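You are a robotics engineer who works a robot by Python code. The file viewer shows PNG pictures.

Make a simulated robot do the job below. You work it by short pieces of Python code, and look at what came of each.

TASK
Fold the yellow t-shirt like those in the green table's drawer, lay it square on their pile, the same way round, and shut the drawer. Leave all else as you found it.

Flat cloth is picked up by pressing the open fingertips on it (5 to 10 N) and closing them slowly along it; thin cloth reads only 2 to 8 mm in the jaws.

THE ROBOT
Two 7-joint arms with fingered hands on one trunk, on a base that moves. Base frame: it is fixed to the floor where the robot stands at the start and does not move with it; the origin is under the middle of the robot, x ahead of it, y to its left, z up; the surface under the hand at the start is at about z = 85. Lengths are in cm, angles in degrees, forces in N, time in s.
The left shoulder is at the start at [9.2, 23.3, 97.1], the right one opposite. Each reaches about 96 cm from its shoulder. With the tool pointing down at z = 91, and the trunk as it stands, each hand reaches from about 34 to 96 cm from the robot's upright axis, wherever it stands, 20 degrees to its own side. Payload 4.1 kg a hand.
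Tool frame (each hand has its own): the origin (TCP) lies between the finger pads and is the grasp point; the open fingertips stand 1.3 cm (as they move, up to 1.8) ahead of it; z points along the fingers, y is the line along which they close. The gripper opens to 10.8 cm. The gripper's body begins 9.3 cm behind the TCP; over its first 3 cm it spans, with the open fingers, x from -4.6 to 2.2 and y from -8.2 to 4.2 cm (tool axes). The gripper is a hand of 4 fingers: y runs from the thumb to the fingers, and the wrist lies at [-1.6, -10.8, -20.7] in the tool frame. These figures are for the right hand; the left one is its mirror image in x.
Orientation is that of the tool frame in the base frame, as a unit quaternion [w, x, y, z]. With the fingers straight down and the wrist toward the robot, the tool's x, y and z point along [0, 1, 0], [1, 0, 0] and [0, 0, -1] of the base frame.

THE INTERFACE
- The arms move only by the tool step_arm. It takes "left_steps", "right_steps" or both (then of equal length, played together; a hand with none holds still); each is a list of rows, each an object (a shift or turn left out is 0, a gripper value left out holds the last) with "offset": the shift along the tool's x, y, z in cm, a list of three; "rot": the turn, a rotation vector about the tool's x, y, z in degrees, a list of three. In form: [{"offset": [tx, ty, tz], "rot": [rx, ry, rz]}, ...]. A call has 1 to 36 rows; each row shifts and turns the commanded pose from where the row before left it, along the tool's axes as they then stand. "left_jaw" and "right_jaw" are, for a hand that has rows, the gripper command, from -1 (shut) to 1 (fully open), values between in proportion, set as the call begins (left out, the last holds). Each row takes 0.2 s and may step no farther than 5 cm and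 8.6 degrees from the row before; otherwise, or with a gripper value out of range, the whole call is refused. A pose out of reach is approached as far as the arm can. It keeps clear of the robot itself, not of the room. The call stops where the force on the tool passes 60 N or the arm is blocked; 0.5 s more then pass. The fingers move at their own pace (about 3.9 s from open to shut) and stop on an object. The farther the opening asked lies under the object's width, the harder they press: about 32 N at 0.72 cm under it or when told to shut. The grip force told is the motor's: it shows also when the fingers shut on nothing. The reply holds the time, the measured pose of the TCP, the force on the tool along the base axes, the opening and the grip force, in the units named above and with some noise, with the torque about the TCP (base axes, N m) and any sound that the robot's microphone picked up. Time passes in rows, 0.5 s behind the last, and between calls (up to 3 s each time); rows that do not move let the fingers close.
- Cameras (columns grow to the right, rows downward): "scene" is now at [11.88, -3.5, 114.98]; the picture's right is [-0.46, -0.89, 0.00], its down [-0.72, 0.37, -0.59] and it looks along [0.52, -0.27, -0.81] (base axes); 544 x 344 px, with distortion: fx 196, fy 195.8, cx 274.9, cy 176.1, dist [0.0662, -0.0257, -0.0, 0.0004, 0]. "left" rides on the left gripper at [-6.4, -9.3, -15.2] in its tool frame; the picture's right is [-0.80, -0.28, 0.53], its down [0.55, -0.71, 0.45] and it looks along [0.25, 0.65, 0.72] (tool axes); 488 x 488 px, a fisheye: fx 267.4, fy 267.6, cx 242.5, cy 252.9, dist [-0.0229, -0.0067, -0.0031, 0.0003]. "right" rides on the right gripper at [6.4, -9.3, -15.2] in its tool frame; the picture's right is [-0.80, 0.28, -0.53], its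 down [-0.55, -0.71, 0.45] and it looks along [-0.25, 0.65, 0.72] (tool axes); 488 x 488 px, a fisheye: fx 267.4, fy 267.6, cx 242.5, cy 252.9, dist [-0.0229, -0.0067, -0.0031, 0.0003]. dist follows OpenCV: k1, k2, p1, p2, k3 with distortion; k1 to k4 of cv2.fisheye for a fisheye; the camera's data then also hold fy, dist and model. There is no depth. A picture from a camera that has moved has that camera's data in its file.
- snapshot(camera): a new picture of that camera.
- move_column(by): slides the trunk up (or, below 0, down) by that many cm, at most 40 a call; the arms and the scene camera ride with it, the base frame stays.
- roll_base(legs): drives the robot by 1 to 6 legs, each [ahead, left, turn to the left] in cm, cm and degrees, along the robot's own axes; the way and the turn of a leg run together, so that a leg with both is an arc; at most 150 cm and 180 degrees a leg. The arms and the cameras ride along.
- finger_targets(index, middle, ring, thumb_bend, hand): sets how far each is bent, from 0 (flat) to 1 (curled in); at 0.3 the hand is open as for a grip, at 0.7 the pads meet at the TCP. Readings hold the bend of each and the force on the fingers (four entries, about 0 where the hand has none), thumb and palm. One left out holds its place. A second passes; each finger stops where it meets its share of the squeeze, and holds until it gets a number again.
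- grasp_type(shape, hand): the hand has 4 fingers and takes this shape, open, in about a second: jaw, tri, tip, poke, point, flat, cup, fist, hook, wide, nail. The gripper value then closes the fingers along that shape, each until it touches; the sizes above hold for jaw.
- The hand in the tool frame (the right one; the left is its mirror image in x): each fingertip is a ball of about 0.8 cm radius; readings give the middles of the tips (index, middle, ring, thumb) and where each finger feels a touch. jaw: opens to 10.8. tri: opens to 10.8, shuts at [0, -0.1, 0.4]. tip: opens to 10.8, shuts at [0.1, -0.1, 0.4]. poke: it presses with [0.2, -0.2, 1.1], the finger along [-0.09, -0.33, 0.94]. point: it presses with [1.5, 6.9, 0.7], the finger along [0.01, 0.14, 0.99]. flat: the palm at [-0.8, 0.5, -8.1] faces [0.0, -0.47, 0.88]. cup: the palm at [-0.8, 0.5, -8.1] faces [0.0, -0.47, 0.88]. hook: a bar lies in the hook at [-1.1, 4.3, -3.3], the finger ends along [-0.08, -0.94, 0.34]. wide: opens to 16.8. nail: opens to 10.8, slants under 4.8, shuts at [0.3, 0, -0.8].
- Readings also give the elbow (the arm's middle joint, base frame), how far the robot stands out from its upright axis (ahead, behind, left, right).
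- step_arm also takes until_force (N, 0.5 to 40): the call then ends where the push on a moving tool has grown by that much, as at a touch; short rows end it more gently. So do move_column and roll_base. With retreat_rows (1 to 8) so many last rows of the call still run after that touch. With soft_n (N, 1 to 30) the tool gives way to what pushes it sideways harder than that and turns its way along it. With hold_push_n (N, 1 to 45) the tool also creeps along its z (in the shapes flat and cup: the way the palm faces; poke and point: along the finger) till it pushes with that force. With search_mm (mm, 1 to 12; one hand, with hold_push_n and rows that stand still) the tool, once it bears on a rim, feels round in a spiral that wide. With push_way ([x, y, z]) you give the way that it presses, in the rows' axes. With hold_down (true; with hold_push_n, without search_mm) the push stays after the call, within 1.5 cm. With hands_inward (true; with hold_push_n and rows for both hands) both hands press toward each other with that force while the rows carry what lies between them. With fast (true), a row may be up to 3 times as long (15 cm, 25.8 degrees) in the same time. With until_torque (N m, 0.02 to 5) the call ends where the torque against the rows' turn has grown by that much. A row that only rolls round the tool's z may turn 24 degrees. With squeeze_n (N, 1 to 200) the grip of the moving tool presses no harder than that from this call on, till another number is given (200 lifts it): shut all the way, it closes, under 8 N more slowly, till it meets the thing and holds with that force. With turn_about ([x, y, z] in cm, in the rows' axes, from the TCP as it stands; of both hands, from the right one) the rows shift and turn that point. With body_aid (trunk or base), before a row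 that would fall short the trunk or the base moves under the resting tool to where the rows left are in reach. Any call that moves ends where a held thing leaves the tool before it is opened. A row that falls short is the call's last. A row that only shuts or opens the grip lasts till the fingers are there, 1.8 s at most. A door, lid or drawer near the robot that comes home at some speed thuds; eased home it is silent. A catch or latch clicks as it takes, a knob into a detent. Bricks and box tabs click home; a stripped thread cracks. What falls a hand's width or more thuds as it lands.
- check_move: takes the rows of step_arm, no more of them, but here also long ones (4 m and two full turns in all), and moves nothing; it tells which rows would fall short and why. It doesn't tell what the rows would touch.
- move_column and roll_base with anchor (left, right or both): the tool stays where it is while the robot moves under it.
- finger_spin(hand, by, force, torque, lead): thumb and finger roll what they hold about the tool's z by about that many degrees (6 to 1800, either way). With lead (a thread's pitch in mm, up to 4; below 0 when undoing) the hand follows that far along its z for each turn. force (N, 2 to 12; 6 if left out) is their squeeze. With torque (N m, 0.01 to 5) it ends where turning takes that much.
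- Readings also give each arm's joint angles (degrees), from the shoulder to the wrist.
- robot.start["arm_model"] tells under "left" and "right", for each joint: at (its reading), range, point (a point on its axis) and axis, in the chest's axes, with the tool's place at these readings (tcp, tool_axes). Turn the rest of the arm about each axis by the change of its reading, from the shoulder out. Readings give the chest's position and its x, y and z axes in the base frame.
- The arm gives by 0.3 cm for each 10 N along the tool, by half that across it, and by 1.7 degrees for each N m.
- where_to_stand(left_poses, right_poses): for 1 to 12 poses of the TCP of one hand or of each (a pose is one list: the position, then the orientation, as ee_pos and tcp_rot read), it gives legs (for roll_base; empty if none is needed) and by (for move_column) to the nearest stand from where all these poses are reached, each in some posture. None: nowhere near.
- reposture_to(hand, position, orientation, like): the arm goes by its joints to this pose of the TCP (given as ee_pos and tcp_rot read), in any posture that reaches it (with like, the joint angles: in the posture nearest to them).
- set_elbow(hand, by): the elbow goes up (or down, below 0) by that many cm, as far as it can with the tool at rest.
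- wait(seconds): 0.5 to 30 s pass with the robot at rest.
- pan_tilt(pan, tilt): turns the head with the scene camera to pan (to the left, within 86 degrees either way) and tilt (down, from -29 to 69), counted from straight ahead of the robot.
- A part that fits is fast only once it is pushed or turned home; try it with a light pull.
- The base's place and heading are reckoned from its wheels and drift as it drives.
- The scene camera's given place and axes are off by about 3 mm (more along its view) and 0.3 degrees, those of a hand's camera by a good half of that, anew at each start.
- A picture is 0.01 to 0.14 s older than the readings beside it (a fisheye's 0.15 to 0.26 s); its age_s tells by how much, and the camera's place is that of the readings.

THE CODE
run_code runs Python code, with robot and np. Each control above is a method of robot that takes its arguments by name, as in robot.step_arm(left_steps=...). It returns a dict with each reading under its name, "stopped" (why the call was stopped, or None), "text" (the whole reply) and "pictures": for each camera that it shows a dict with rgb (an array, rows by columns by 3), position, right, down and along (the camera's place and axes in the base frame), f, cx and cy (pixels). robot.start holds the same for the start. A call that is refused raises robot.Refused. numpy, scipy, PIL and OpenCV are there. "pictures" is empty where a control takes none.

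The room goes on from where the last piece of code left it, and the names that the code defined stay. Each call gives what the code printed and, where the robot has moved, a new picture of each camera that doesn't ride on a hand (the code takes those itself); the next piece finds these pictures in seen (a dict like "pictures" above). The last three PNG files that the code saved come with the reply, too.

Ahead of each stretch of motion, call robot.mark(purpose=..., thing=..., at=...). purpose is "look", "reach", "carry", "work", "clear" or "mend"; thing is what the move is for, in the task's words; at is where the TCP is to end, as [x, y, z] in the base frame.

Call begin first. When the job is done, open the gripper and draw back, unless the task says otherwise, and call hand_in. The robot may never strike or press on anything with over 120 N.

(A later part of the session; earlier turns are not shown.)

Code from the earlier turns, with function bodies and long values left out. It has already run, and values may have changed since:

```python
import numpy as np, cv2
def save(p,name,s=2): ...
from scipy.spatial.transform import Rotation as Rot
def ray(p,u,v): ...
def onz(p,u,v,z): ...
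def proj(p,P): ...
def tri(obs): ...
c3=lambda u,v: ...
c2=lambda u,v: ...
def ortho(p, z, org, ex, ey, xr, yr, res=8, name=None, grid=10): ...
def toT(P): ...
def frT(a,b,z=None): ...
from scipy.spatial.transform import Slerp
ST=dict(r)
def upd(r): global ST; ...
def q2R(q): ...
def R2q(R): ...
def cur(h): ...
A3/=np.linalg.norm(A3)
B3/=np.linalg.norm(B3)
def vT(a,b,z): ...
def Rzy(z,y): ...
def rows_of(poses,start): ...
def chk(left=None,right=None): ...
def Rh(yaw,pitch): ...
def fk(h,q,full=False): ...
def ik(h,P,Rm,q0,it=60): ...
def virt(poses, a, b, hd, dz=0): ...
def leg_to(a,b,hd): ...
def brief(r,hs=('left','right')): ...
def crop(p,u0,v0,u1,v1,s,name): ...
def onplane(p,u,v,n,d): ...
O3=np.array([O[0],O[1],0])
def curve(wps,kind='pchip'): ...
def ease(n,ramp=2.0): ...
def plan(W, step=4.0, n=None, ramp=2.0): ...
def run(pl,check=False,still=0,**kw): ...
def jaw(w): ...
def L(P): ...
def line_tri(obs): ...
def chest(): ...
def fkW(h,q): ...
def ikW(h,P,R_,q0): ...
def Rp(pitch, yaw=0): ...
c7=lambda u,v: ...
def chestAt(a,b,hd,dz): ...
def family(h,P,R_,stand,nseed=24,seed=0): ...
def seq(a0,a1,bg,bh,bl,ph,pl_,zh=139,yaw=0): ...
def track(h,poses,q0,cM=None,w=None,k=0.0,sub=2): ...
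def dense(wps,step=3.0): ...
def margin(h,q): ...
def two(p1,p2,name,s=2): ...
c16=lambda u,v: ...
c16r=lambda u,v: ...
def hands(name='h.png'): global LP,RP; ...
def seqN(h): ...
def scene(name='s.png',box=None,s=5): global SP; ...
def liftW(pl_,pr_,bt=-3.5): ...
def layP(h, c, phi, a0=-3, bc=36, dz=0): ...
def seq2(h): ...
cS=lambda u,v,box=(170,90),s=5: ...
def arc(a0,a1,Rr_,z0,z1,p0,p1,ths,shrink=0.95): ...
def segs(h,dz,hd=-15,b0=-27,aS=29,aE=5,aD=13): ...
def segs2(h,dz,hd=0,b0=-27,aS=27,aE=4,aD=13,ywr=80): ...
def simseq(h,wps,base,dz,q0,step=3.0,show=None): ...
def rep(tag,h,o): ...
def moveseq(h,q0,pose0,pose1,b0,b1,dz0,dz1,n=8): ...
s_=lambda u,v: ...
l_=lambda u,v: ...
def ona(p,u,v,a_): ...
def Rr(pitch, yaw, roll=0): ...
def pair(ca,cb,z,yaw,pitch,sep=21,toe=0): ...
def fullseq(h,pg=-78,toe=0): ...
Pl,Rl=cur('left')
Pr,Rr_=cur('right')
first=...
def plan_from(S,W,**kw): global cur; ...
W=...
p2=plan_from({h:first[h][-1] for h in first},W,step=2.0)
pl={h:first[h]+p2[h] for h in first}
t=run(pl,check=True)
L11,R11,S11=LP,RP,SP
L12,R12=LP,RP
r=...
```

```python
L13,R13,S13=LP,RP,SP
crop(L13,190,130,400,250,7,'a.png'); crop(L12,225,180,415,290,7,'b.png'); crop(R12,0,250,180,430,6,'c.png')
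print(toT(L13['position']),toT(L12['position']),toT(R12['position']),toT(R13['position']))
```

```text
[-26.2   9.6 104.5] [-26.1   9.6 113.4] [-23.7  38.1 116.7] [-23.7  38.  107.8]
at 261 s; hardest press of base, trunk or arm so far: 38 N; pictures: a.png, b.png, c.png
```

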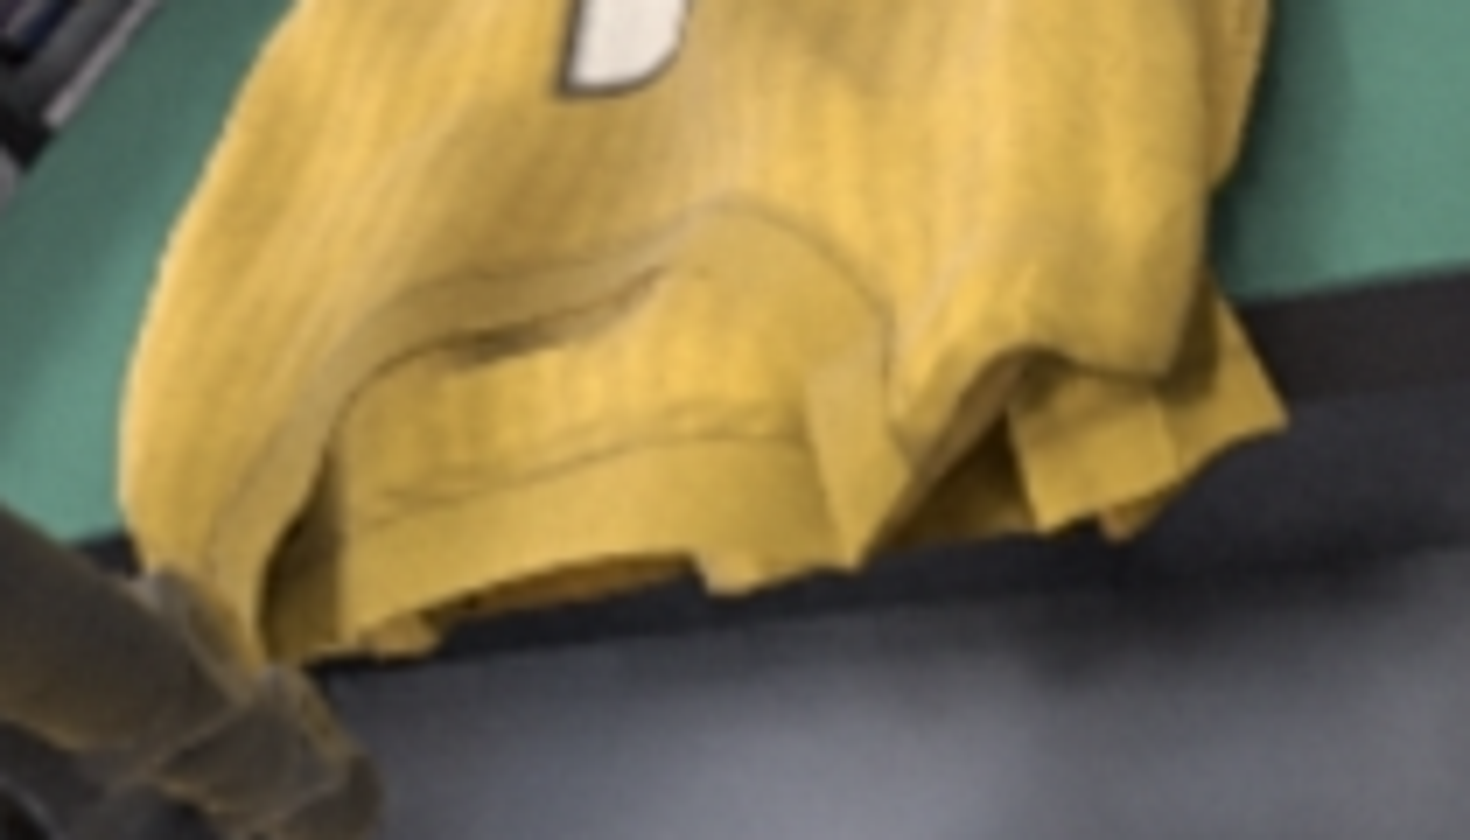

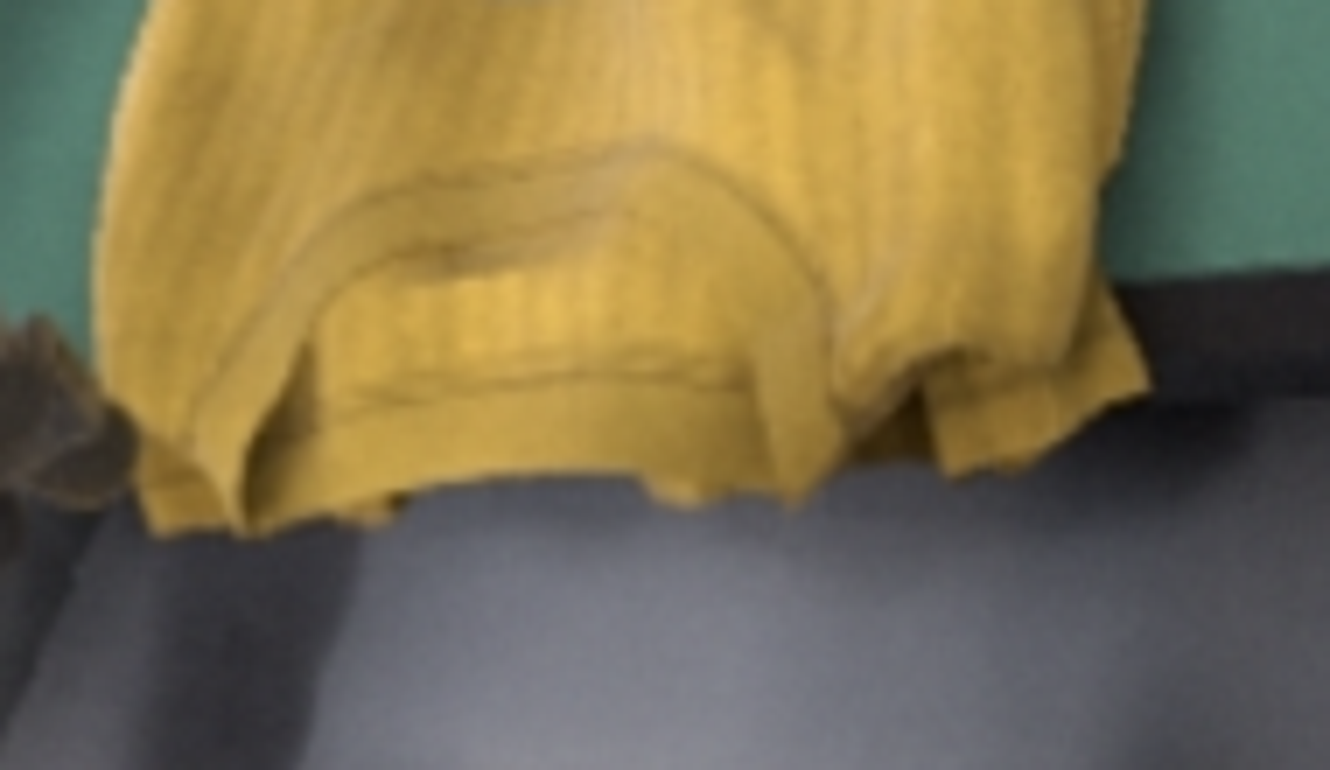

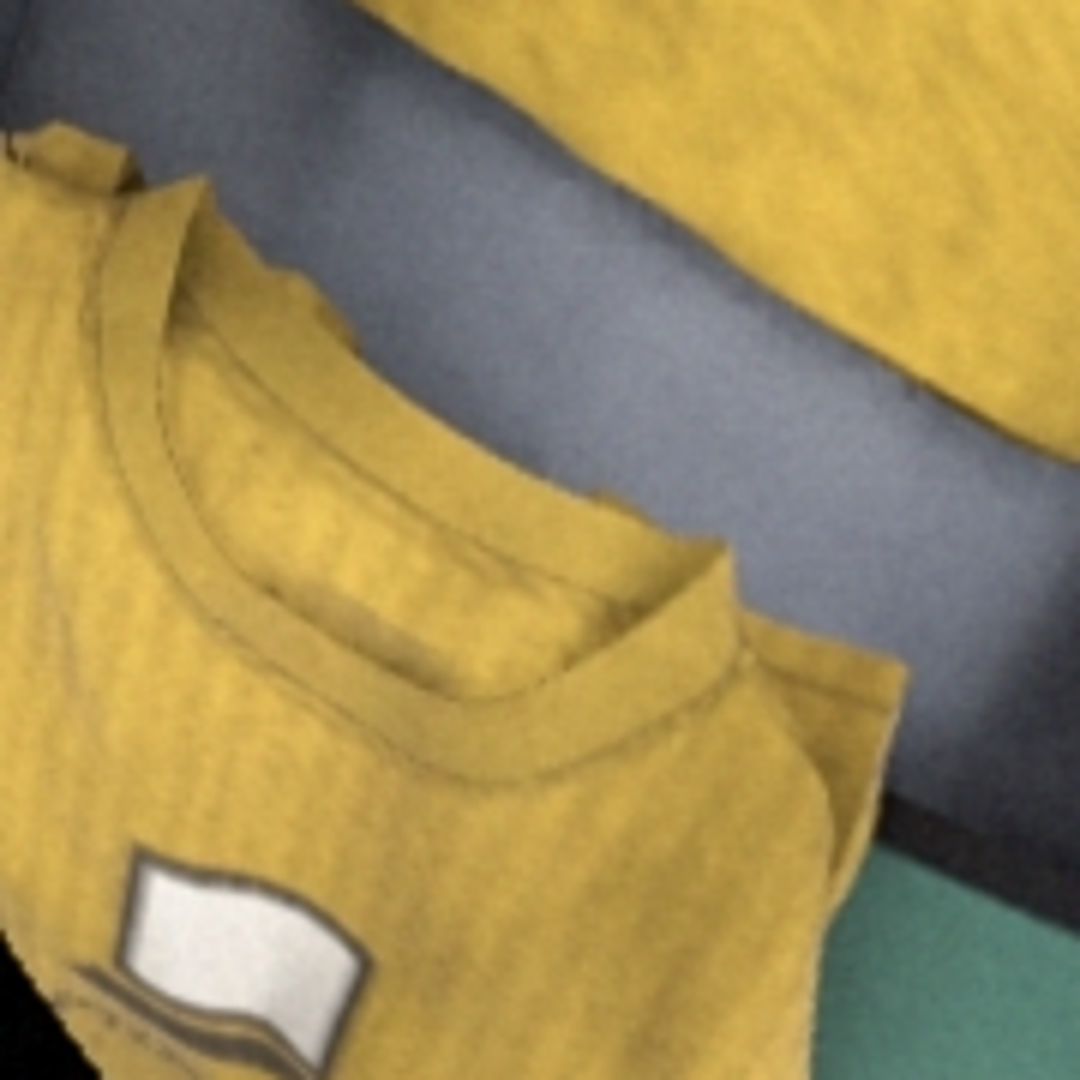

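```python
a13=lambda u,v:(L13,*cS(u,v,(190,130),7)); b12=lambda u,v:(L12,*cS(u,v,(225,180),7)); c12=lambda u,v:(R12,*cS(u,v,(0,250),6))
s13=lambda u,v:(S13,*cS(u,v,(200,110),6))
r13=lambda u,v:(R13,*c16r(u,v)); r12=lambda u,v:(R12,*c16r(u,v)); l13=lambda u,v:(L13,*c16(u,v)); l12=lambda u,v:(L12,*c16(u,v))
P={'near collar tip':[a13(852,570),b12(795,505),c12(205,178)],
'far collar tip':[b12(243,537),c12(725,540),r13(950,595)],
'far hem corner':[b12(155,535),c12(908,662),r13(1014,632)],
'near hem corner':[a13(1287,425),b12(1152,390),s13(640,517)],
'pleat in':[a13(1040,530),b12(950,477),c12(130,152)],
'near flap end':[a13(722,592),b12(690,505),c12(305,278)],
'far flap end':[a13(415,655),b12(375,522),c12(610,495)],
'near shoulder corner':[a13(1170,375),b12(1060,362)],
'shoulder arch':[a13(1025,348),b12(950,347)],
'far seam end':[b12(185,455),c12(748,655)],
'far sh corner':[c12(825,790),r13(990,690)],
'logo c1':[a13(557,97),c12(370,962)],
'pile near-left':[r13(962,146),r12(978,181),l13(545,750),l12(570,737)],
'pile near-right':[r13(817,387),r12(856,385),l13(628,443),l12(640,484)],
'pile far-left':[r13(1236,312),r12(1207,320),l13(286,643),l12(336,655)],
'pile far-right':[r13(1090,560),r12(1083,527),l13(368,441),l12(410,473)],
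'pile tip right':[r13(1148,522),r12(1135,494)],
}
for k,v in P.items():
    X,e=tri(v); print(k,toT(X),e)
for nm,o in (('L13',a13(1240,305)),('L13',l13(760,257)),('L13',a13(80,545)),('L12',b12(1120,285)),('R12',c12(880,845)),('R13',r13(1010,692)),('R13',r13(1250,755))):
    print('edge',nm,toT(onz(*o,85.0)))
print('slab bottom',ona(*a13(1320,400),-0.3),ona(*c12(900,797),-0.3))
ortho(R12,70.4,O3,A3,B3,(-42,2),(5,60),res=16,grid=5,name='o.png');
```

```text
near collar tip [-6.2 24.3 84.6] [0.08, 0.19, 0.12]
far collar tip [-6.3 39.  84. ] [0.25, 0.06, 0.22]
far hem corner [-4.7 44.4 81.8] [0.24, 0.12, 0.13]
near hem corner [-1.7 17.7 82.3] [0.03, 0.09, 0.11]
pleat in [-4.7 21.5 83.4] [0.04, 0.12, 0.1]
near flap end [-5.4 27.5 83.7] [0.24, 0.27, 0.04]
far flap end [-5.  36.3 82.7] [0.14, 0.17, 0.04]
near shoulder corner [-3.  18.9 84.9] [0.03, 0.03]
shoulder arch [-4.  20.6 86.8] [0.01, 0.01]
far seam end [-4.6 40.7 85.4] [0.16, 0.16]
far sh corner [-5.3 43.1 89.4] [0.12, 0.12]
logo c1 [10.2 35.9 86.4] [0.01, 0.01]
pile near-left [-33.9  16.8  70.9] [0.24, 0.19, 0.22, 0.24]
pile near-right [-6.8 17.1 70. ] [0.27, 0.21, 0.1, 0.14]
pile far-left [-35.3  47.6  71.3] [0.26, 0.33, 0.29, 0.36]
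pile far-right [-7.9 49.4 70.2] [0.58, 0.31, 0.45, 0.58]
pile tip right [-14.6  52.6  69.2] [0.07, 0.07]
edge L13 [-1.5 17.7 85. ]
edge L13 [-1.4  4.  85. ]
edge L13 [-1.7 47.9 85. ]
edge L12 [-1.2 17.8 85. ]
edge R12 [-1.5 45.6 85. ]
edge R13 [-1.6 45.8 85. ]
edge R13 [-1.9 68.9 85. ]
slab bottom [-0.3 17.3 81.6] [-0.3 46.3 80.7]
at 261 s; hardest press of base, trunk or arm so far: 38 N; pictures: o.png
```

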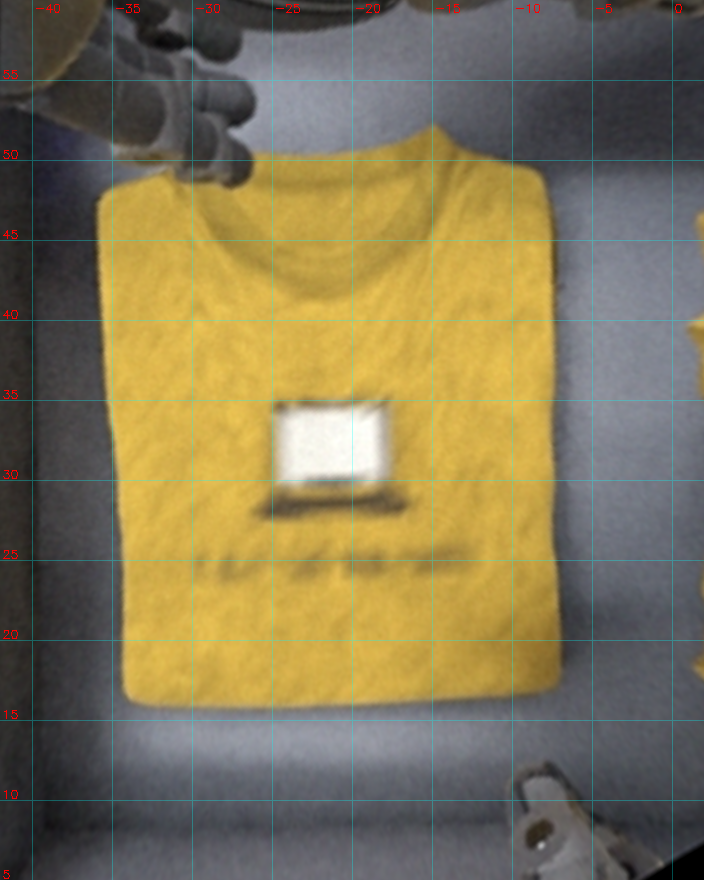

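```python
for z_ in (84.5,85,85.5):
    print(z_,[toT(onz(*o,z_))[:2].tolist() for o in (s13(783,800),s13(668,490),s13(521,97),a13(1240,305),b12(1120,285),c12(880,845),r13(1010,692),(R11,*c16r(1135,503)),(L11,*c16(560,522)))])
print(toT(R11['position']),toT(L11['position']))
ortho(S13,85.0,O3,A3,B3,(-15,15),(-5,25),res=24,grid=5,name='o.png');
```

```text
84.5 [[-0.1, 0.1], [-0.1, 18.1], [-0.6, 52.7], [-0.9, 17.9], [-0.7, 17.9], [-1.2, 45.7], [-1.2, 45.9], [-1.3, 45.6], [-0.7, 17.4]]
85 [[-0.2, -0.1], [-0.3, 17.8], [-0.7, 52.2], [-1.5, 17.7], [-1.2, 17.8], [-1.5, 45.6], [-1.6, 45.8], [-1.4, 45.4], [-0.9, 17.2]]
85.5 [[-0.4, -0.2], [-0.5, 17.5], [-0.9, 51.6], [-2.1, 17.5], [-1.6, 17.6], [-1.9, 45.5], [-2.1, 45.6], [-1.5, 45.2], [-1.1, 17.0]]
[ -7.9  35.2 116.7] [-10.3   6.8 113.4]
at 261 s; hardest press of base, trunk or arm so far: 38 N; pictures: o.png
```

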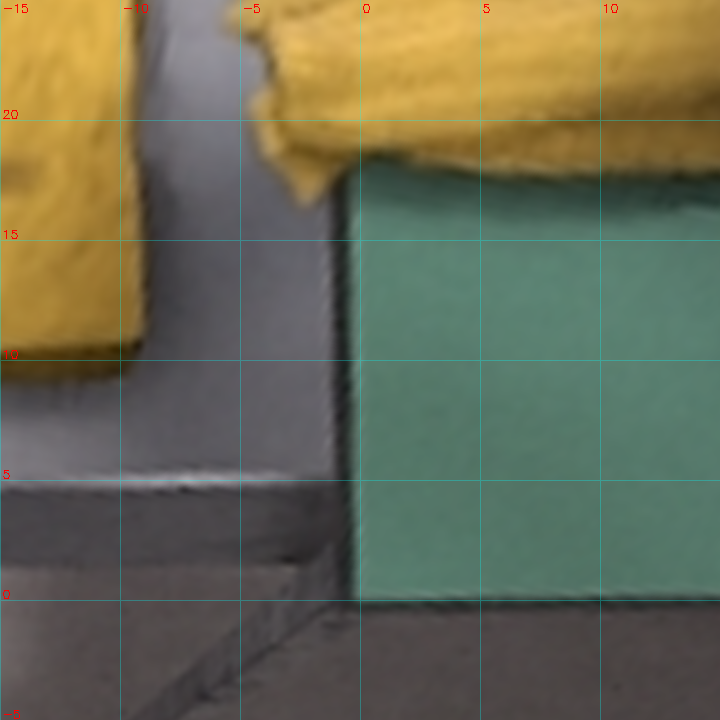

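```python
def Rl_(pitch,yaw,lean=0): return Rp(pitch,yaw)*Rot.from_euler('y',lean,degrees=True)
def tipPose(h,a,b,z,R_,tip=None):
    tip=np.array(tip if tip is not None else [(-0.9 if h=='left' else 0.0),6.1,0.4]); t=R_.apply(tip)
    P=frT(a,b,z)-t; Pb=toT(P); return (P+B3*(b-((P-O3)@B3)),R_)
RL=Rl_(-78,90,-12); RR=Rl_(-76,90,0)
gL=tipPose('left',-8.5,22.3,79.2,RL); gR=tipPose('right',-8.5,41.3,79.2,RR)
print(toT(gL[0]),toT(gR[0]))
W={'left':[(frT(-18.5,22,93),Rl_(0,-10,-3)),(frT(-15.5,22,92),Rl_(-25,35,-8)),(frT(-12,22.2,88.5),Rl_(-55,72,-12)),gL],
   'right':[(frT(-18.5,43.8,89.5),Rl_(-47,90)),(frT(-15.5,43.2,88.5),Rl_(-56,90)),(frT(-12,42.3,86.8),Rl_(-66,90)),gR]}
pl=plan(W,step=4.0)
t=run(pl,check=True); print(len(pl['left']),t)
for h in pl:
    o=track(h,pl[h],ST[h+'_joint angles'],k=0.1)
    for q,e,pts in o[::3]+[o[-1]]: print(h,np.round(q),round(e,2),'elb',toT(pts[3]),'wr',toT(pts[5]))
```

```text
[-7.4 22.3 85.2] [-7.4 41.3 85.2]
25 every row is in reach
left fingertips at the last pose, as now bent (base frame): [[60.3, 10.2, 79.0], [58.5, 10.4, 78.9], [56.7, 11.0, 78.9], [58.0, 8.1, 91.0]]
right fingertips at the last pose, as now bent (base frame): [[76.6, 4.9, 78.9], [78.4, 4.3, 79.0], [80.3, 4.1, 79.0], [77.3, 1.8, 90.9]]
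left [ 39.  40. -66. 134.  20. -68.  47.] 0.0 elb [-64.7   6.4 101.8] wr [-32.6  13.9 110. ]
left [ 40.  30. -66. 133.  15. -89.  63.] 0.0 elb [-59.    8.   99.5] wr [-27.8  12.2 112.2]
left [  42.   20.  -64.  129.   15. -108.   79.] 0.0 elb [-52.4   9.2  98. ] wr [-22.5  12.2 113.8]
left [  43.   15.  -60.  125.   23. -114.   98.] 1.33 elb [-49.1   9.8  97.8] wr [-20.   14.8 114.8]
left [  50.   18.  -61.  121.   42. -114.  127.] 0.7 elb [-49.9  13.2 101.9] wr [-18.6  17.9 115. ]
left [  46.   19.  -57.  121.   47. -110.  143.] 0.0 elb [-51.   11.5 100.1] wr [-20.6  19.7 113.5]
left [  38.   18.  -53.  120.   45. -102.  156.] 0.0 elb [-51.5   7.6  96.2] wr [-22.9  20.  110.2]
left [ 26.  14. -49. 119.  37. -90. 162.] 0.0 elb [-50.4   0.6  91. ] wr [-24.7  18.4 104.9]
left [ 15.   7. -46. 115.  30. -80. 160.] 0.0 elb [-46.7  -6.5  87.6] wr [-24.6  16.4  99.9]
left [ 15.   7. -46. 115.  30. -80. 160.] 0.0 elb [-46.7  -6.5  87.6] wr [-24.6  16.4  99.9]
right [ 75.   8. -65.  53.  69. -90. -33.] 0.0 elb [ -3.7  19.8 115.2] wr [-25.9  46.  112.9]
right [ 76.   9. -68.  53.  70. -91. -32.] 0.0 elb [ -3.5  20.  115.5] wr [-26.1  45.7 112.2]
right [ 76.   9. -72.  54.  71. -92. -31.] 0.0 elb [ -3.5  20.  115.8] wr [-26.3  45.4 111.4]
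right [ 77.   9. -76.  53.  71. -93. -31.] 0.0 elb [ -3.6  20.  115.9] wr [-26.5  45.1 110.4]
right [ 77.   9. -79.  53.  71. -93. -30.] 0.0 elb [ -3.8  20.  115.8] wr [-26.6  44.9 109.3]
right [ 77.   8. -82.  52.  71. -95. -30.] 0.0 elb [ -4.2  19.9 115.5] wr [-26.8  44.5 107.7]
right [ 77.   8. -85.  51.  70. -96. -29.] 0.0 elb [ -4.3  19.7 114.9] wr [-26.7  44.1 105.9]
right [ 75.   8. -89.  51.  69. -98. -29.] 0.0 elb [ -4.1  19.4 113.9] wr [-26.1  43.5 103.1]
right [ 74.   9. -93.  52.  67. -99. -28.] 0.0 elb [ -3.2  19.2 112.9] wr [-24.9  42.9 100.7]
right [ 74.   9. -93.  52.  67. -99. -28.] 0.0 elb [ -3.2  19.2 112.9] wr [-24.9  42.9 100.7]
at 261 s; hardest press of base, trunk or arm so far: 38 N; pictures: scene
```

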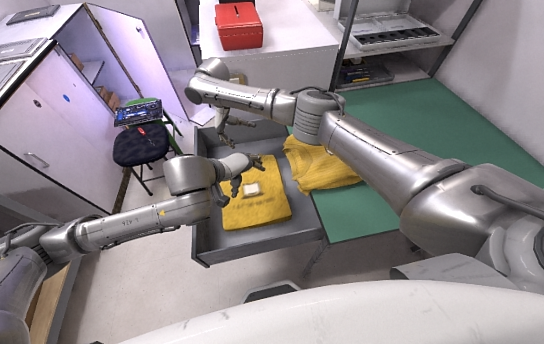

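```python
W={'left':[(frT(-18,22.5,92),Rl_(10,-5,-3)),(frT(-15,22.5,91.5),Rl_(-10,50,-8)),(frT(-12,22.3,89),Rl_(-52,84,-10))],
   'right':[(frT(-18.5,43.8,89.5),Rl_(-47,90)),(frT(-15.5,43.2,88.5),Rl_(-56,90)),(frT(-12,42.3,86.8),Rl_(-66,90))]}
pl=plan(W,step=4.0)
t=run(pl,check=True); print(len(pl['left']),t.split('\n')[0])
o=track('left',pl['left'],ST['left_joint angles'],k=0.1)
for q,e,pts in o[::3]+[o[-1]]: print(np.round(q),round(e,2),'elb',toT(pts[3]),'wr',toT(pts[5]))
if t.startswith('every'):
    robot.mark(purpose='reach',thing='collar end of the folded t-shirt',at=L(W['left'][-1][0]))
    r=run(pl); brief(r); hands('h.png')
```

```text
23 left hand would fall short: row 12, 13, 14, 15, 16, 17 (row 12: the arm would meet the robot's body; short by 0.4 cm and 7.0 degrees; another posture of the arm reaches the last pose; with body_aid the robot looks for a place from which the rows are in reach)
[ 39.  40. -66. 134.  19. -67.  47.] 0.0 elb [-64.8   6.1 101.6] wr [-32.7  13.7 109.8]
[ 36.  29. -67. 133.   5. -86.  61.] 0.0 elb [-58.8   5.7  97.2] wr [-28.   10.6 110.1]
[  34.   16.  -67.  127.   -7. -105.   73.] 0.0 elb [-50.9   4.8  93.8] wr [-21.8   8.6 110.4]
[  30.    4.  -60.  119.  -13. -114.   80.] 1.42 elb [-43.    1.9  91.4] wr [-17.4  10.  111.7]
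[  20.  -17.  -45.  106.  -34. -114.   74.] 1.89 elb [-30.9  -5.8  90.7] wr [-13.9  12.5 112.9]
[  18.  -22.  -35.  102.  -39. -114.   83.] 4.76 elb [-28.5  -7.1  91.4] wr [-15.9  16.5 111.4]
[  17.  -22.  -29.  106.  -25. -114.  100.] 5.02 elb [-28.7  -7.3  91.2] wr [-19.9  18.3 111. ]
[  14.  -22.  -28.  111.   -8. -114.  120.] 2.41 elb [-28.9  -8.7  90.7] wr [-22.1  18.3 109.7]
[  14.  -22.  -28.  111.   -5. -114.  123.] 2.0 elb [-28.9  -8.9  90.6] wr [-22.1  18.2 109.6]
at 261 s; hardest press of base, trunk or arm so far: 38 N; pictures: scene
```

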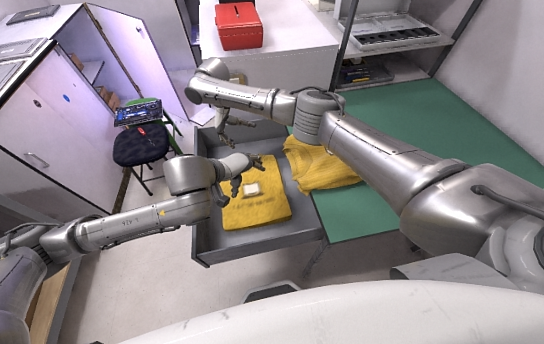

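```python
def segd(P,A_,B_):
    d=B_-A_; t=np.clip((P-A_)@d/(d@d),0,1); return np.linalg.norm(P-A_-t*d)
rim=[frT(-41.5,b_,82) for b_ in np.arange(4.5,40,2.5)]+[frT(a_,5.5,81) for a_ in np.arange(-40,0,2.5)]
def clr(pts): return min(min(segd(P,pts[3],pts[5]),segd(P,pts[1],pts[3])) for P in rim)
out=[]
for pg,ln in ((-78,-12),(-70,-12),(-70,-25),(-62,-20),(-78,-25)):
  RL=Rl_(pg,90,ln); gL=tipPose('left',-8.5,22.3,79.2,RL); gL2=tipPose('left',0,22.3,80,RL)
  for nm,mid in (('slerp',[]),('m1',[(frT(-16,22.3,92),Rl_(-15,10,-30))]),('m2',[(frT(-16,22.3,92),Rl_(-35,15,-25))]),('m3',[(frT(-16,22.3,92),Rl_(0,10,-40))]),('m4',[(frT(-16,25,92),Rl_(-10,20,-45))])):
    ps=dense([cur('left')]+mid+[gL,gL2],3.0); o=track('left',ps,ST['left_joint angles'],k=0.1)
    print(pg,ln,nm,len(ps),'err',round(max(x[1] for x in o),2),min(margin('left',x[0]) for x in o),'clr',round(min(clr(x[2]) for x in o),1),np.round(o[-1][0]),toT(o[-1][2][3]))
```

```text
-78 -12 slerp 35 err 0.0 (10, 4) clr 10.4 [ 13. -11. -43. 104.  19. -83. 153.] [-35.3  -8.8  88.3]
-78 -12 m1 35 err 0.0 (10, 2) clr 10.6 [ 12. -12. -42. 104.  18. -84. 152.] [-34.5  -9.4  88.3]
-78 -12 m2 36 err 0.0 (10, 4) clr 10.2 [ 16.  -7. -47. 105.  21. -81. 159.] [-37.7  -6.8  88.3]
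-78 -12 m3 36 err 0.0 (6, 2) clr 12.7 [ 10. -16. -40. 104.  15. -85. 147.] [-32.3 -10.9  88.7]
-78 -12 m4 36 err 0.0 (6, 2) clr 12.1 [ 10. -16. -40. 104.  15. -85. 147.] [-32.3 -10.9  88.7]
-70 -12 slerp 35 err 0.0 (8, 2) clr 10.4 [ 15. -15. -44. 101.  12. -90. 154.] [-32.6  -7.9  89.3]
-70 -12 m1 35 err 0.0 (7, 2) clr 10.4 [ 15. -15. -44. 101.  12. -90. 153.] [-32.3  -8.2  89.4]
-70 -12 m2 35 err 0.0 (9, 7) clr 10.1 [ 20.  -9. -49. 102.  17. -88. 162.] [-36.   -4.8  89.3]
-70 -12 m3 35 err 0.0 (2, 2) clr 12.7 [ 12. -20. -40. 100.   7. -91. 147.] [-29.6 -10.2  89.9]
-70 -12 m4 35 err 0.0 (3, 2) clr 12.0 [ 12. -20. -41. 100.   8. -91. 147.] [-29.8 -10.1  89.9]
-70 -25 slerp 36 err 0.62 (1, 2) clr 11.4 [  4. -22. -46.  99.  -7. -83. 156.] [-28.6 -14.3  89.7]
-70 -25 m1 36 err 0.3 (1, 2) clr 10.9 [  5. -22. -46.  99.  -7. -83. 156.] [-28.5 -14.2  89.7]
-70 -25 m2 37 err 0.0 (4, 2) clr 10.6 [  8. -18. -49. 100.  -4. -83. 162.] [-30.7 -12.2  89.1]
-70 -25 m3 36 err 0.89 (1, 2) clr 13.1 [  4. -22. -46.  99.  -8. -83. 155.] [-28.6 -14.4  89.7]
-70 -25 m4 36 err 0.86 (1, 2) clr 12.3 [  4. -22. -46.  99.  -8. -83. 155.] [-28.6 -14.4  89.7]
-62 -20 slerp 35 err 1.05 (1, 2) clr 10.9 [ 11. -22. -46.  96.  -6. -91. 155.] [-28.3 -10.8  90.4]
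-62 -20 m1 35 err 0.55 (1, 2) clr 10.5 [ 12. -22. -47.  96.  -5. -92. 156.] [-28.3 -10.6  90.5]
-62 -20 m2 36 err 0.0 (6, 2) clr 10.1 [ 17. -17. -51.  97.   1. -92. 164.] [-31.1  -7.6  90. ]
-62 -20 m3 35 err 1.25 (1, 2) clr 12.9 [ 11. -22. -46.  96.  -6. -91. 155.] [-28.3 -10.9  90.4]
-62 -20 m4 35 err 1.24 (1, 2) clr 12.2 [ 11. -22. -46.  96.  -6. -91. 155.] [-28.3 -10.9  90.4]
-78 -25 slerp 36 err 0.0 (2, 2) clr 11.4 [  1. -21. -44. 103.  -1. -78. 153.] [-29.5 -15.8  89.1]
-78 -25 m1 37 err 0.0 (2, 2) clr 11.2 [  2. -20. -44. 103.  -1. -78. 154.] [-29.7 -15.7  89. ]
-78 -25 m2 37 err 0.0 (6, 2) clr 10.8 [  5. -16. -47. 104.   1. -77. 159.] [-32.  -14.   88.3]
-78 -25 m3 37 err 0.18 (1, 2) clr 13.1 [  0. -22. -43. 103.  -2. -78. 151.] [-28.7 -16.4  89.4]
-78 -25 m4 37 err 0.13 (1, 2) clr 12.3 [  0. -22. -43. 103.  -2. -78. 151.] [-28.7 -16.4  89.4]
at 261 s; hardest press of base, trunk or arm so far: 38 N; pictures: none, as the robot has not moved
```

```python
RL=Rl_(-78,90,-9); RR=Rl_(-76,90,0)
gL=tipPose('left',-9,22.3,79.2,RL); gR=tipPose('right',-9,41.3,79.2,RR)
iL=tipPose('left',0,22.3,80,RL); iR=tipPose('right',0,41.3,80,RR)
Rm=Slerp([0,1],Rot.concatenate([cur('left')[1],RL]))(0.5)
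W={'left':[(frT(-16,22.3,91.5),Rm),gL],'right':[(frT(-15.5,43.2,88.5),Rl_(-58,90)),gR]}
pl=plan(W,step=4.0); print(len(pl['left']))
print(run({'left':pl['left']+[iL],'right':pl['right']+[iR]},check=True))
o=track('left',pl['left'],ST['left_joint angles'],k=0.1)
for q,e,pts in o[::3]+[o[-1]]: print(np.round(q),round(e,2),'elb',toT(pts[3]),'wr',toT(pts[5]),round(clr(pts),1))
```

```text
23
every row is in reach
left fingertips at the last pose, as now bent (base frame): [[57.7, 2.1, 79.8], [55.8, 2.4, 79.7], [54.1, 3.1, 79.7], [55.3, 0.1, 91.8]]
right fingertips at the last pose, as now bent (base frame): [[74.0, -3.2, 79.7], [75.8, -3.8, 79.8], [77.6, -4.0, 79.8], [74.6, -6.3, 91.7]]
[ 39.  41. -66. 133.  22. -66.  46.] 0.0 elb [-65.1   6.2 102. ] wr [-33.1  14.4 109.8] 25.0
[ 37.  37. -61. 132.  26. -72.  60.] 0.0 elb [-63.2   6.  100.2] wr [-32.2  15.6 110.3] 24.0
[ 35.  32. -56. 130.  31. -78.  76.] 0.0 elb [-61.    5.5  98.2] wr [-31.3  17.  110.4] 22.4
[ 33.  28. -52. 128.  35. -82.  93.] 0.0 elb [-58.8   4.6  96.3] wr [-30.6  18.1 110. ] 20.4
[ 30.  23. -48. 126.  37. -86. 110.] 0.0 elb [-56.3   3.1  94.2] wr [-29.9  18.7 109.1] 17.9
[ 26.  18. -46. 123.  37. -87. 125.] 0.0 elb [-53.4   0.5  91.6] wr [-28.9  18.8 106.8] 14.5
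[ 20.  11. -43. 119.  35. -86. 140.] 0.0 elb [-49.5  -3.2  89.1] wr [-27.4  18.4 103.6] 11.1
[ 14.   4. -40. 115.  32. -85. 151.] 0.0 elb [-45.   -7.3  87.3] wr [-25.7  17.6 100.4] 10.4
[ 13.   2. -40. 114.  31. -85. 152.] 0.0 elb [-44.2  -8.   87.2] wr [-25.5  17.5 100. ] 10.5
at 261 s; hardest press of base, trunk or arm so far: 38 N; pictures: scene
```

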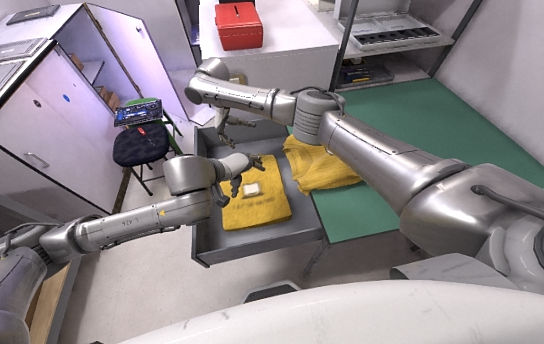

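```python
robot.mark(purpose='reach',thing='collar end of the folded t-shirt',at=L(gL[0]))
r=run({h:pl[h][:17] for h in pl}); brief(r)
q=ST['left_joint angles']; o=track('left',pl['left'][16:]+[iL],q,k=0.1)
for q,e,pts in o: print(np.round(q),round(e,2),'elb',toT(pts[3]),'wr',toT(pts[5]),round(clr(pts),1))
hands('h.png')
```

```text
t 265.3 stopped None
left T [-12.1  22.3  89.2] F [0.3, 0.8, 0.5] w 10.72 g 0.0 ff [0.1, 0.0, 0.0, 0.0, 0.0, 0.0] q [21.5, 12.8, -41.9, 121.9, 35.3, -89.5, 126.6] elb [-50.3  -2.2  89.8]
right T [-11.8  42.3  86.9] F [-2.9, 1.1, 1.4] w 10.53 g 0.1 ff [0.1, 0.0, 0.1, 0.0, 0.0, 0.1] q [72.3, 6.4, -77.8, 50.3, 59.9, -101.5, -31.5] elb [ -4.2  18.6 112.3]
base T [-21.3 -26.4] 0.2 chest z 124.03 {}
[ 22.  13. -42. 122.  35. -89. 127.] 0.0 elb [-50.5  -1.8  89.8] wr [-28.4  18.7 105.8] 12.1
[ 20.  11. -42. 120.  35. -89. 132.] 0.0 elb [-49.3  -2.9  89.1] wr [-28.   18.6 104.8] 11.3
[ 18.   9. -41. 119.  34. -89. 137.] 0.0 elb [-48.   -4.2  88.4] wr [-27.4  18.4 103.6] 10.6
[ 16.   6. -40. 118.  33. -88. 141.] 0.0 elb [-46.5  -5.6  87.8] wr [-26.8  18.1 102.4] 10.3
[ 14.   4. -40. 116.  32. -87. 146.] 0.0 elb [-44.9  -7.1  87.3] wr [-26.2  17.8 101.2] 10.4
[ 13.   2. -39. 115.  31. -87. 149.] 0.0 elb [-43.8  -8.1  87.1] wr [-25.7  17.6 100.4] 10.7
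[ 12.   1. -39. 114.  30. -86. 150.] 0.0 elb [-43.2  -8.6  87. ] wr [-25.5  17.5 100. ] 10.9
[ 16.  -8. -44. 105.  24. -83. 154.] 0.0 elb [-36.8  -6.8  88.4] wr [-16.5  17.5 100.8] 12.2
at 265 s; hardest press of base, trunk or arm so far: 38 N; pictures: scene, h.png
```

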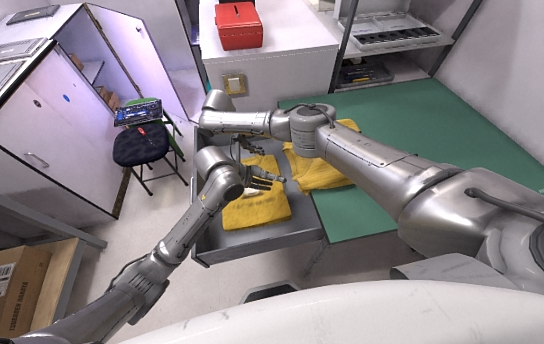

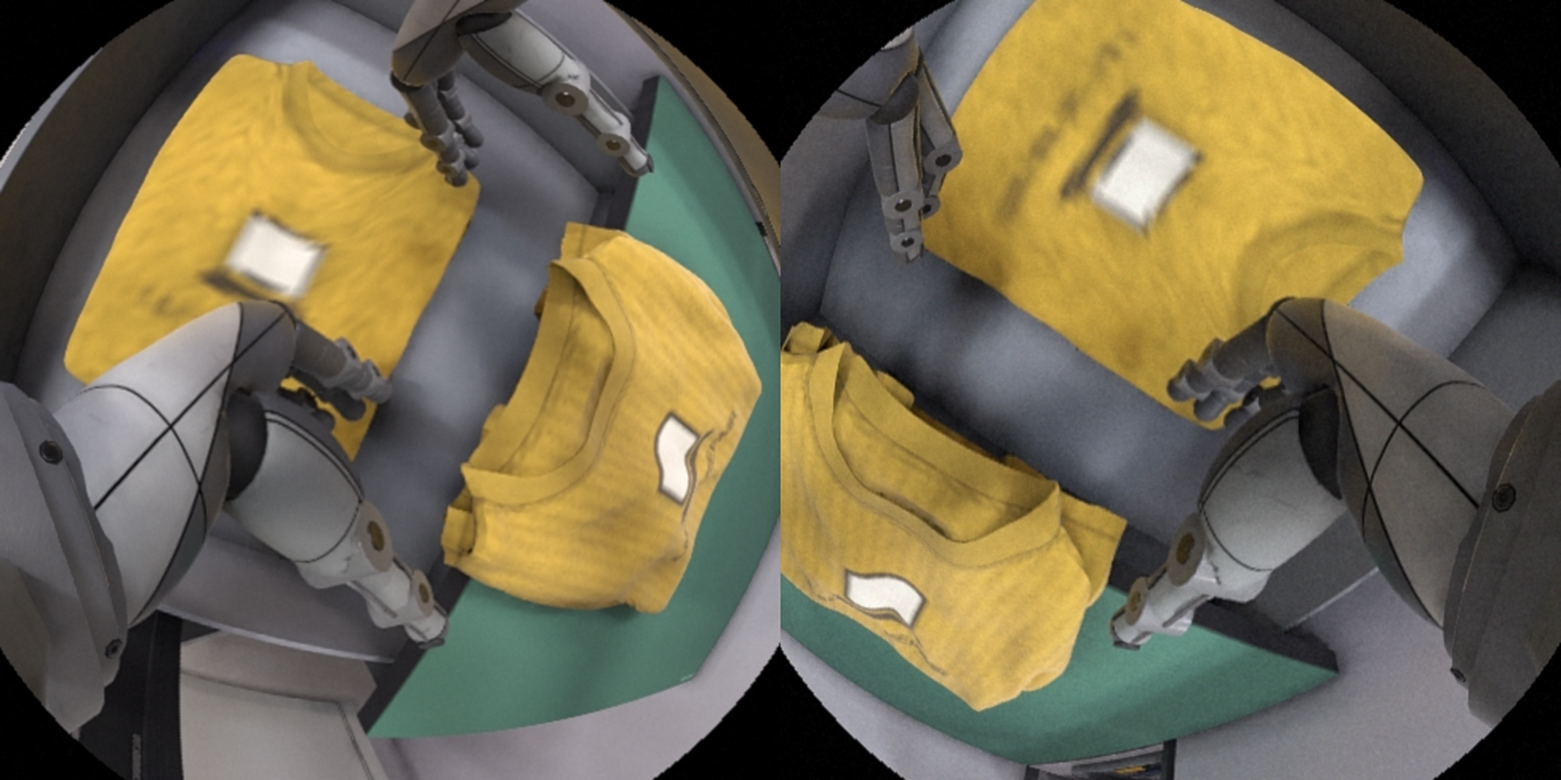

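```python
L14,R14=LP,RP
l14=lambda u,v:(L14,*c16(u,v)); r14=lambda u,v:(R14,*c16r(u,v))
print(toT(L14['position']),toT(R14['position']))
for z_ in (84.5,85,85.3):
    print(z_,[toT(onz(*o,z_))[:2].tolist() for o in (l14(469,581),l14(372,733),l14(627,228),l14(660,78),r14(1108,586),r14(1336,672))])
print('far corner',[ (toT(X),e) for X,e in [tri([l14(660,77),r14(1337,672),r13(1256,757),r12(1226,700)])]])
crop(L14,250,110,420,390,4,'a.png'); crop(R14,0,180,240,400,5,'b.png')
```

```text
[-21.3  25.5 105.5] [-22.3  36.  101.4]
84.5 [[-1.0, 17.2], [-0.4, 0.6], [-1.0, 46.2], [-1.1, 69.6], [-1.2, 45.8], [-1.6, 70.1]]
85 [[-1.5, 17.4], [-0.9, 1.2], [-1.4, 45.7], [-1.6, 68.6], [-1.8, 45.5], [-2.2, 69.1]]
85.3 [[-1.8, 17.5], [-1.2, 1.5], [-1.7, 45.4], [-1.9, 67.9], [-2.2, 45.3], [-2.5, 68.5]]
far corner [(array([-1.1, 70.7, 84.2]), [0.32, 0.16, 0.21, 0.3])]
at 265 s; hardest press of base, trunk or arm so far: 38 N; pictures: a.png, b.png
```

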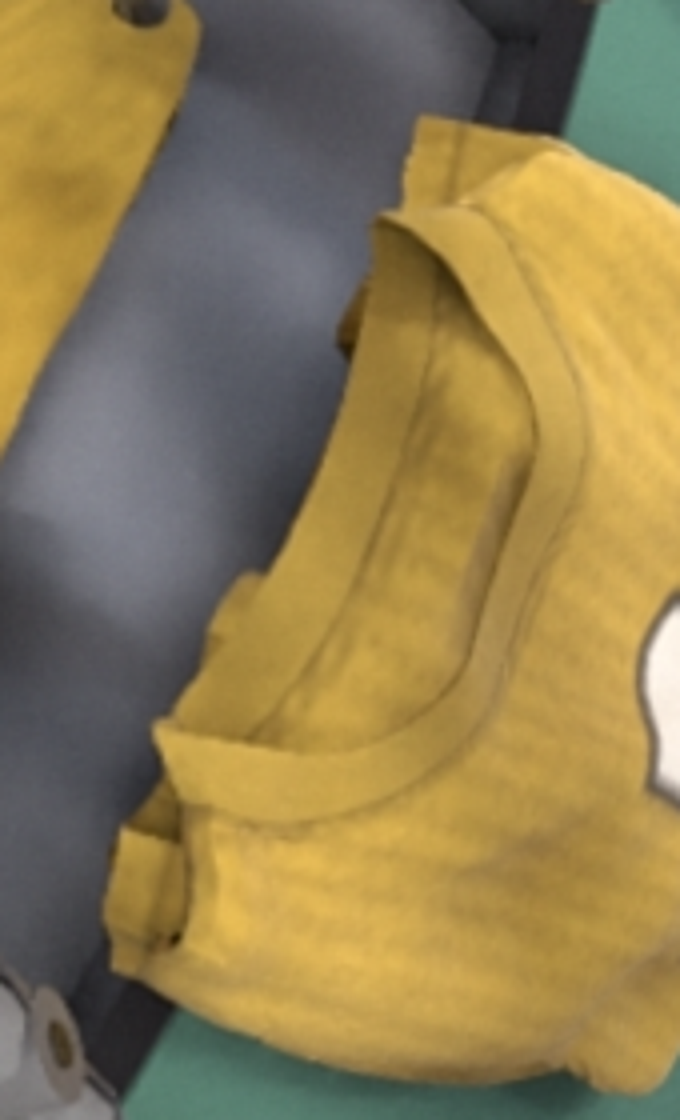

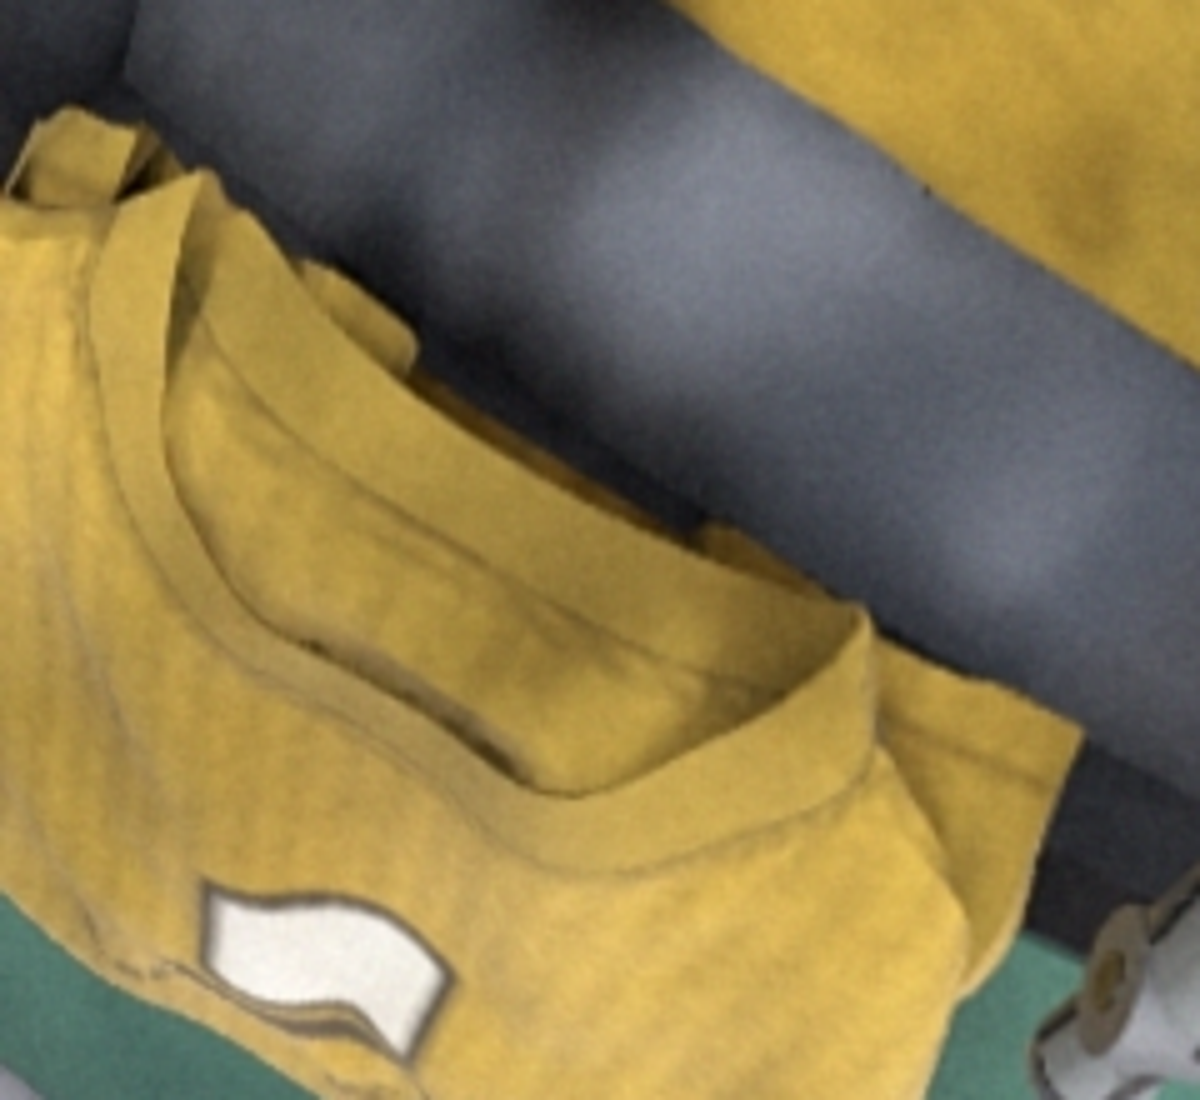

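```python
a14=lambda u,v:(L14,*cS(u,v,(250,110),4)); b14=lambda u,v:(R14,*cS(u,v,(0,180),5))
P={'far sh corner':[a14(545,152),b14(965,925)],'far seam end':[a14(470,203),b14(878,745)],'far tip':[a14(377,217),b14(865,608)],'far hem corner':[a14(420,118),b14(1085,735)],
'near tip':[a14(153,725),b14(203,170)],'near seam end':[a14(180,808),b14(117,207)],'near arch':[a14(186,890),b14(30,210)],'pleat in':[a14(122,828),b14(135,128)],'pleat out':[a14(104,925),b14(40,125)],'near flap end':[a14(245,575),b14(400,330)]}
for k,v in P.items():
    X,e=tri(v); print(k,toT(X),e)
print('slab bottom',ona(*l14(430,600),-1.25),ona(*a14(530,60),-1.25),ona(*b14(1140,760),-1.3))
print('mid hem',[ona(*b14(560,455),a_).tolist() for a_ in (-2,-3,-4)])
print([toT(x).tolist() for x in ST['left_fingertips']])
```

```text
far sh corner [-2.5 43.8 85.8] [0.26, 0.26]
far seam end [-4.2 40.7 84.7] [0.15, 0.15]
far tip [-5.8 39.2 83.3] [0.04, 0.04]
far hem corner [-3.7 45.1 80.6] [0.1, 0.1]
near tip [-6.3 24.2 84.5] [0.04, 0.04]
near seam end [-4.9 22.7 85.3] [0.11, 0.11]
near arch [-4.3 21.1 86.3] [0.15, 0.15]
pleat in [-5.  21.4 83.6] [0.02, 0.02]
pleat out [-4.2 19.1 84.3] [0.29, 0.29]
near flap end [-4.5 28.7 82.7] [0.02, 0.02]
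slab bottom [-1.2 13.9 82.2] [-1.2 49.7 81.9] [-1.3 47.9 77.9]
mid hem [[-2.0, 32.4, 80.3], [-3.0, 32.5, 81.4], [-4.0, 32.7, 82.4]]
[[14.4, -33.6, 0.3], [13.8, -31.8, 0.4], [13.3, -30.0, -0.0], [25.6, -28.2, 0.2]]
at 265 s; hardest press of base, trunk or arm so far: 38 N; pictures: none, as the robot has not moved
```

```python
bL,bR=22.0,41.0
tp=lambda a_,z_:{'left':tipPose('left',a_,bL,z_,RL),'right':tipPose('right',a_-0.05,bR,z_,RR)}
w1=[tp(-8.5,78.9),tp(-4.5,78.5),tp(-0.3,78.7)]
pl=plan({h:[x[h] for x in w1] for h in ('left','right')},step=2.0)
t=run(pl,check=True); print(len(pl['left']),t.split('\n')[0])
def tips(h): P,R_=cur(h); return [toT(P+R_.apply(x)).tolist() for x in ([(-0.9 if h=='left' else 0.9),6.1,0.4],[(0.7 if h=='left' else -0.7),-6.1,0.2])]
if t.startswith('every'):
    robot.mark(purpose='reach',thing='collar end of the folded t-shirt',at=L(w1[-1]['left'][0]))
    r=run(pl); brief(r); print(tips('left'),tips('right'))
    print([toT(x).tolist() for x in np.array(r['right_fingertips'])], r['right_fingertips'])
    hands('h.png')
```

```text
18 every row is in reach
t 270.1 stopped None
left T [ 0.7 22.1 84.8] F [-1.2, -0.3, -0.1] w 10.72 g 0.0 ff [0.0, 0.0, 0.0, 0.0, 0.0, 0.1] q [20.0, -0.8, -50.3, 105.6, 27.4, -77.2, 161.7] elb [-41.1  -4.2  88.7]
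right T [ 0.8 41.1 84.7] F [-5.0, 2.6, 0.5] w 10.53 g 0.0 ff [0.0, 0.1, 0.0, 0.1, 0.0, 0.1] q [66.3, 20.2, -83.0, 64.8, 55.4, -103.9, -29.1] elb [  5.9  18.3 110.6]
base T [-21.3 -26.4] 0.2 chest z 124.09 {}
[[-0.4, 23.1, 78.7], [2.3, 21.5, 90.7]] [[-0.3, 40.2, 78.7], [2.5, 41.7, 90.6]]
[[13.8, -31.9, 0.4], [14.5, -33.7, 0.4], [15.0, -35.4, -0.0], [26.1, -29.5, 0.2]] [[0.85, 6.25, 0.42], [-1.01, 6.12, 0.4], [-2.83, 6.17, -0.01], [-0.71, -6.15, 0.2]]
at 272 s; hardest press of base, trunk or arm so far: 38 N; pictures: scene, h.png
```

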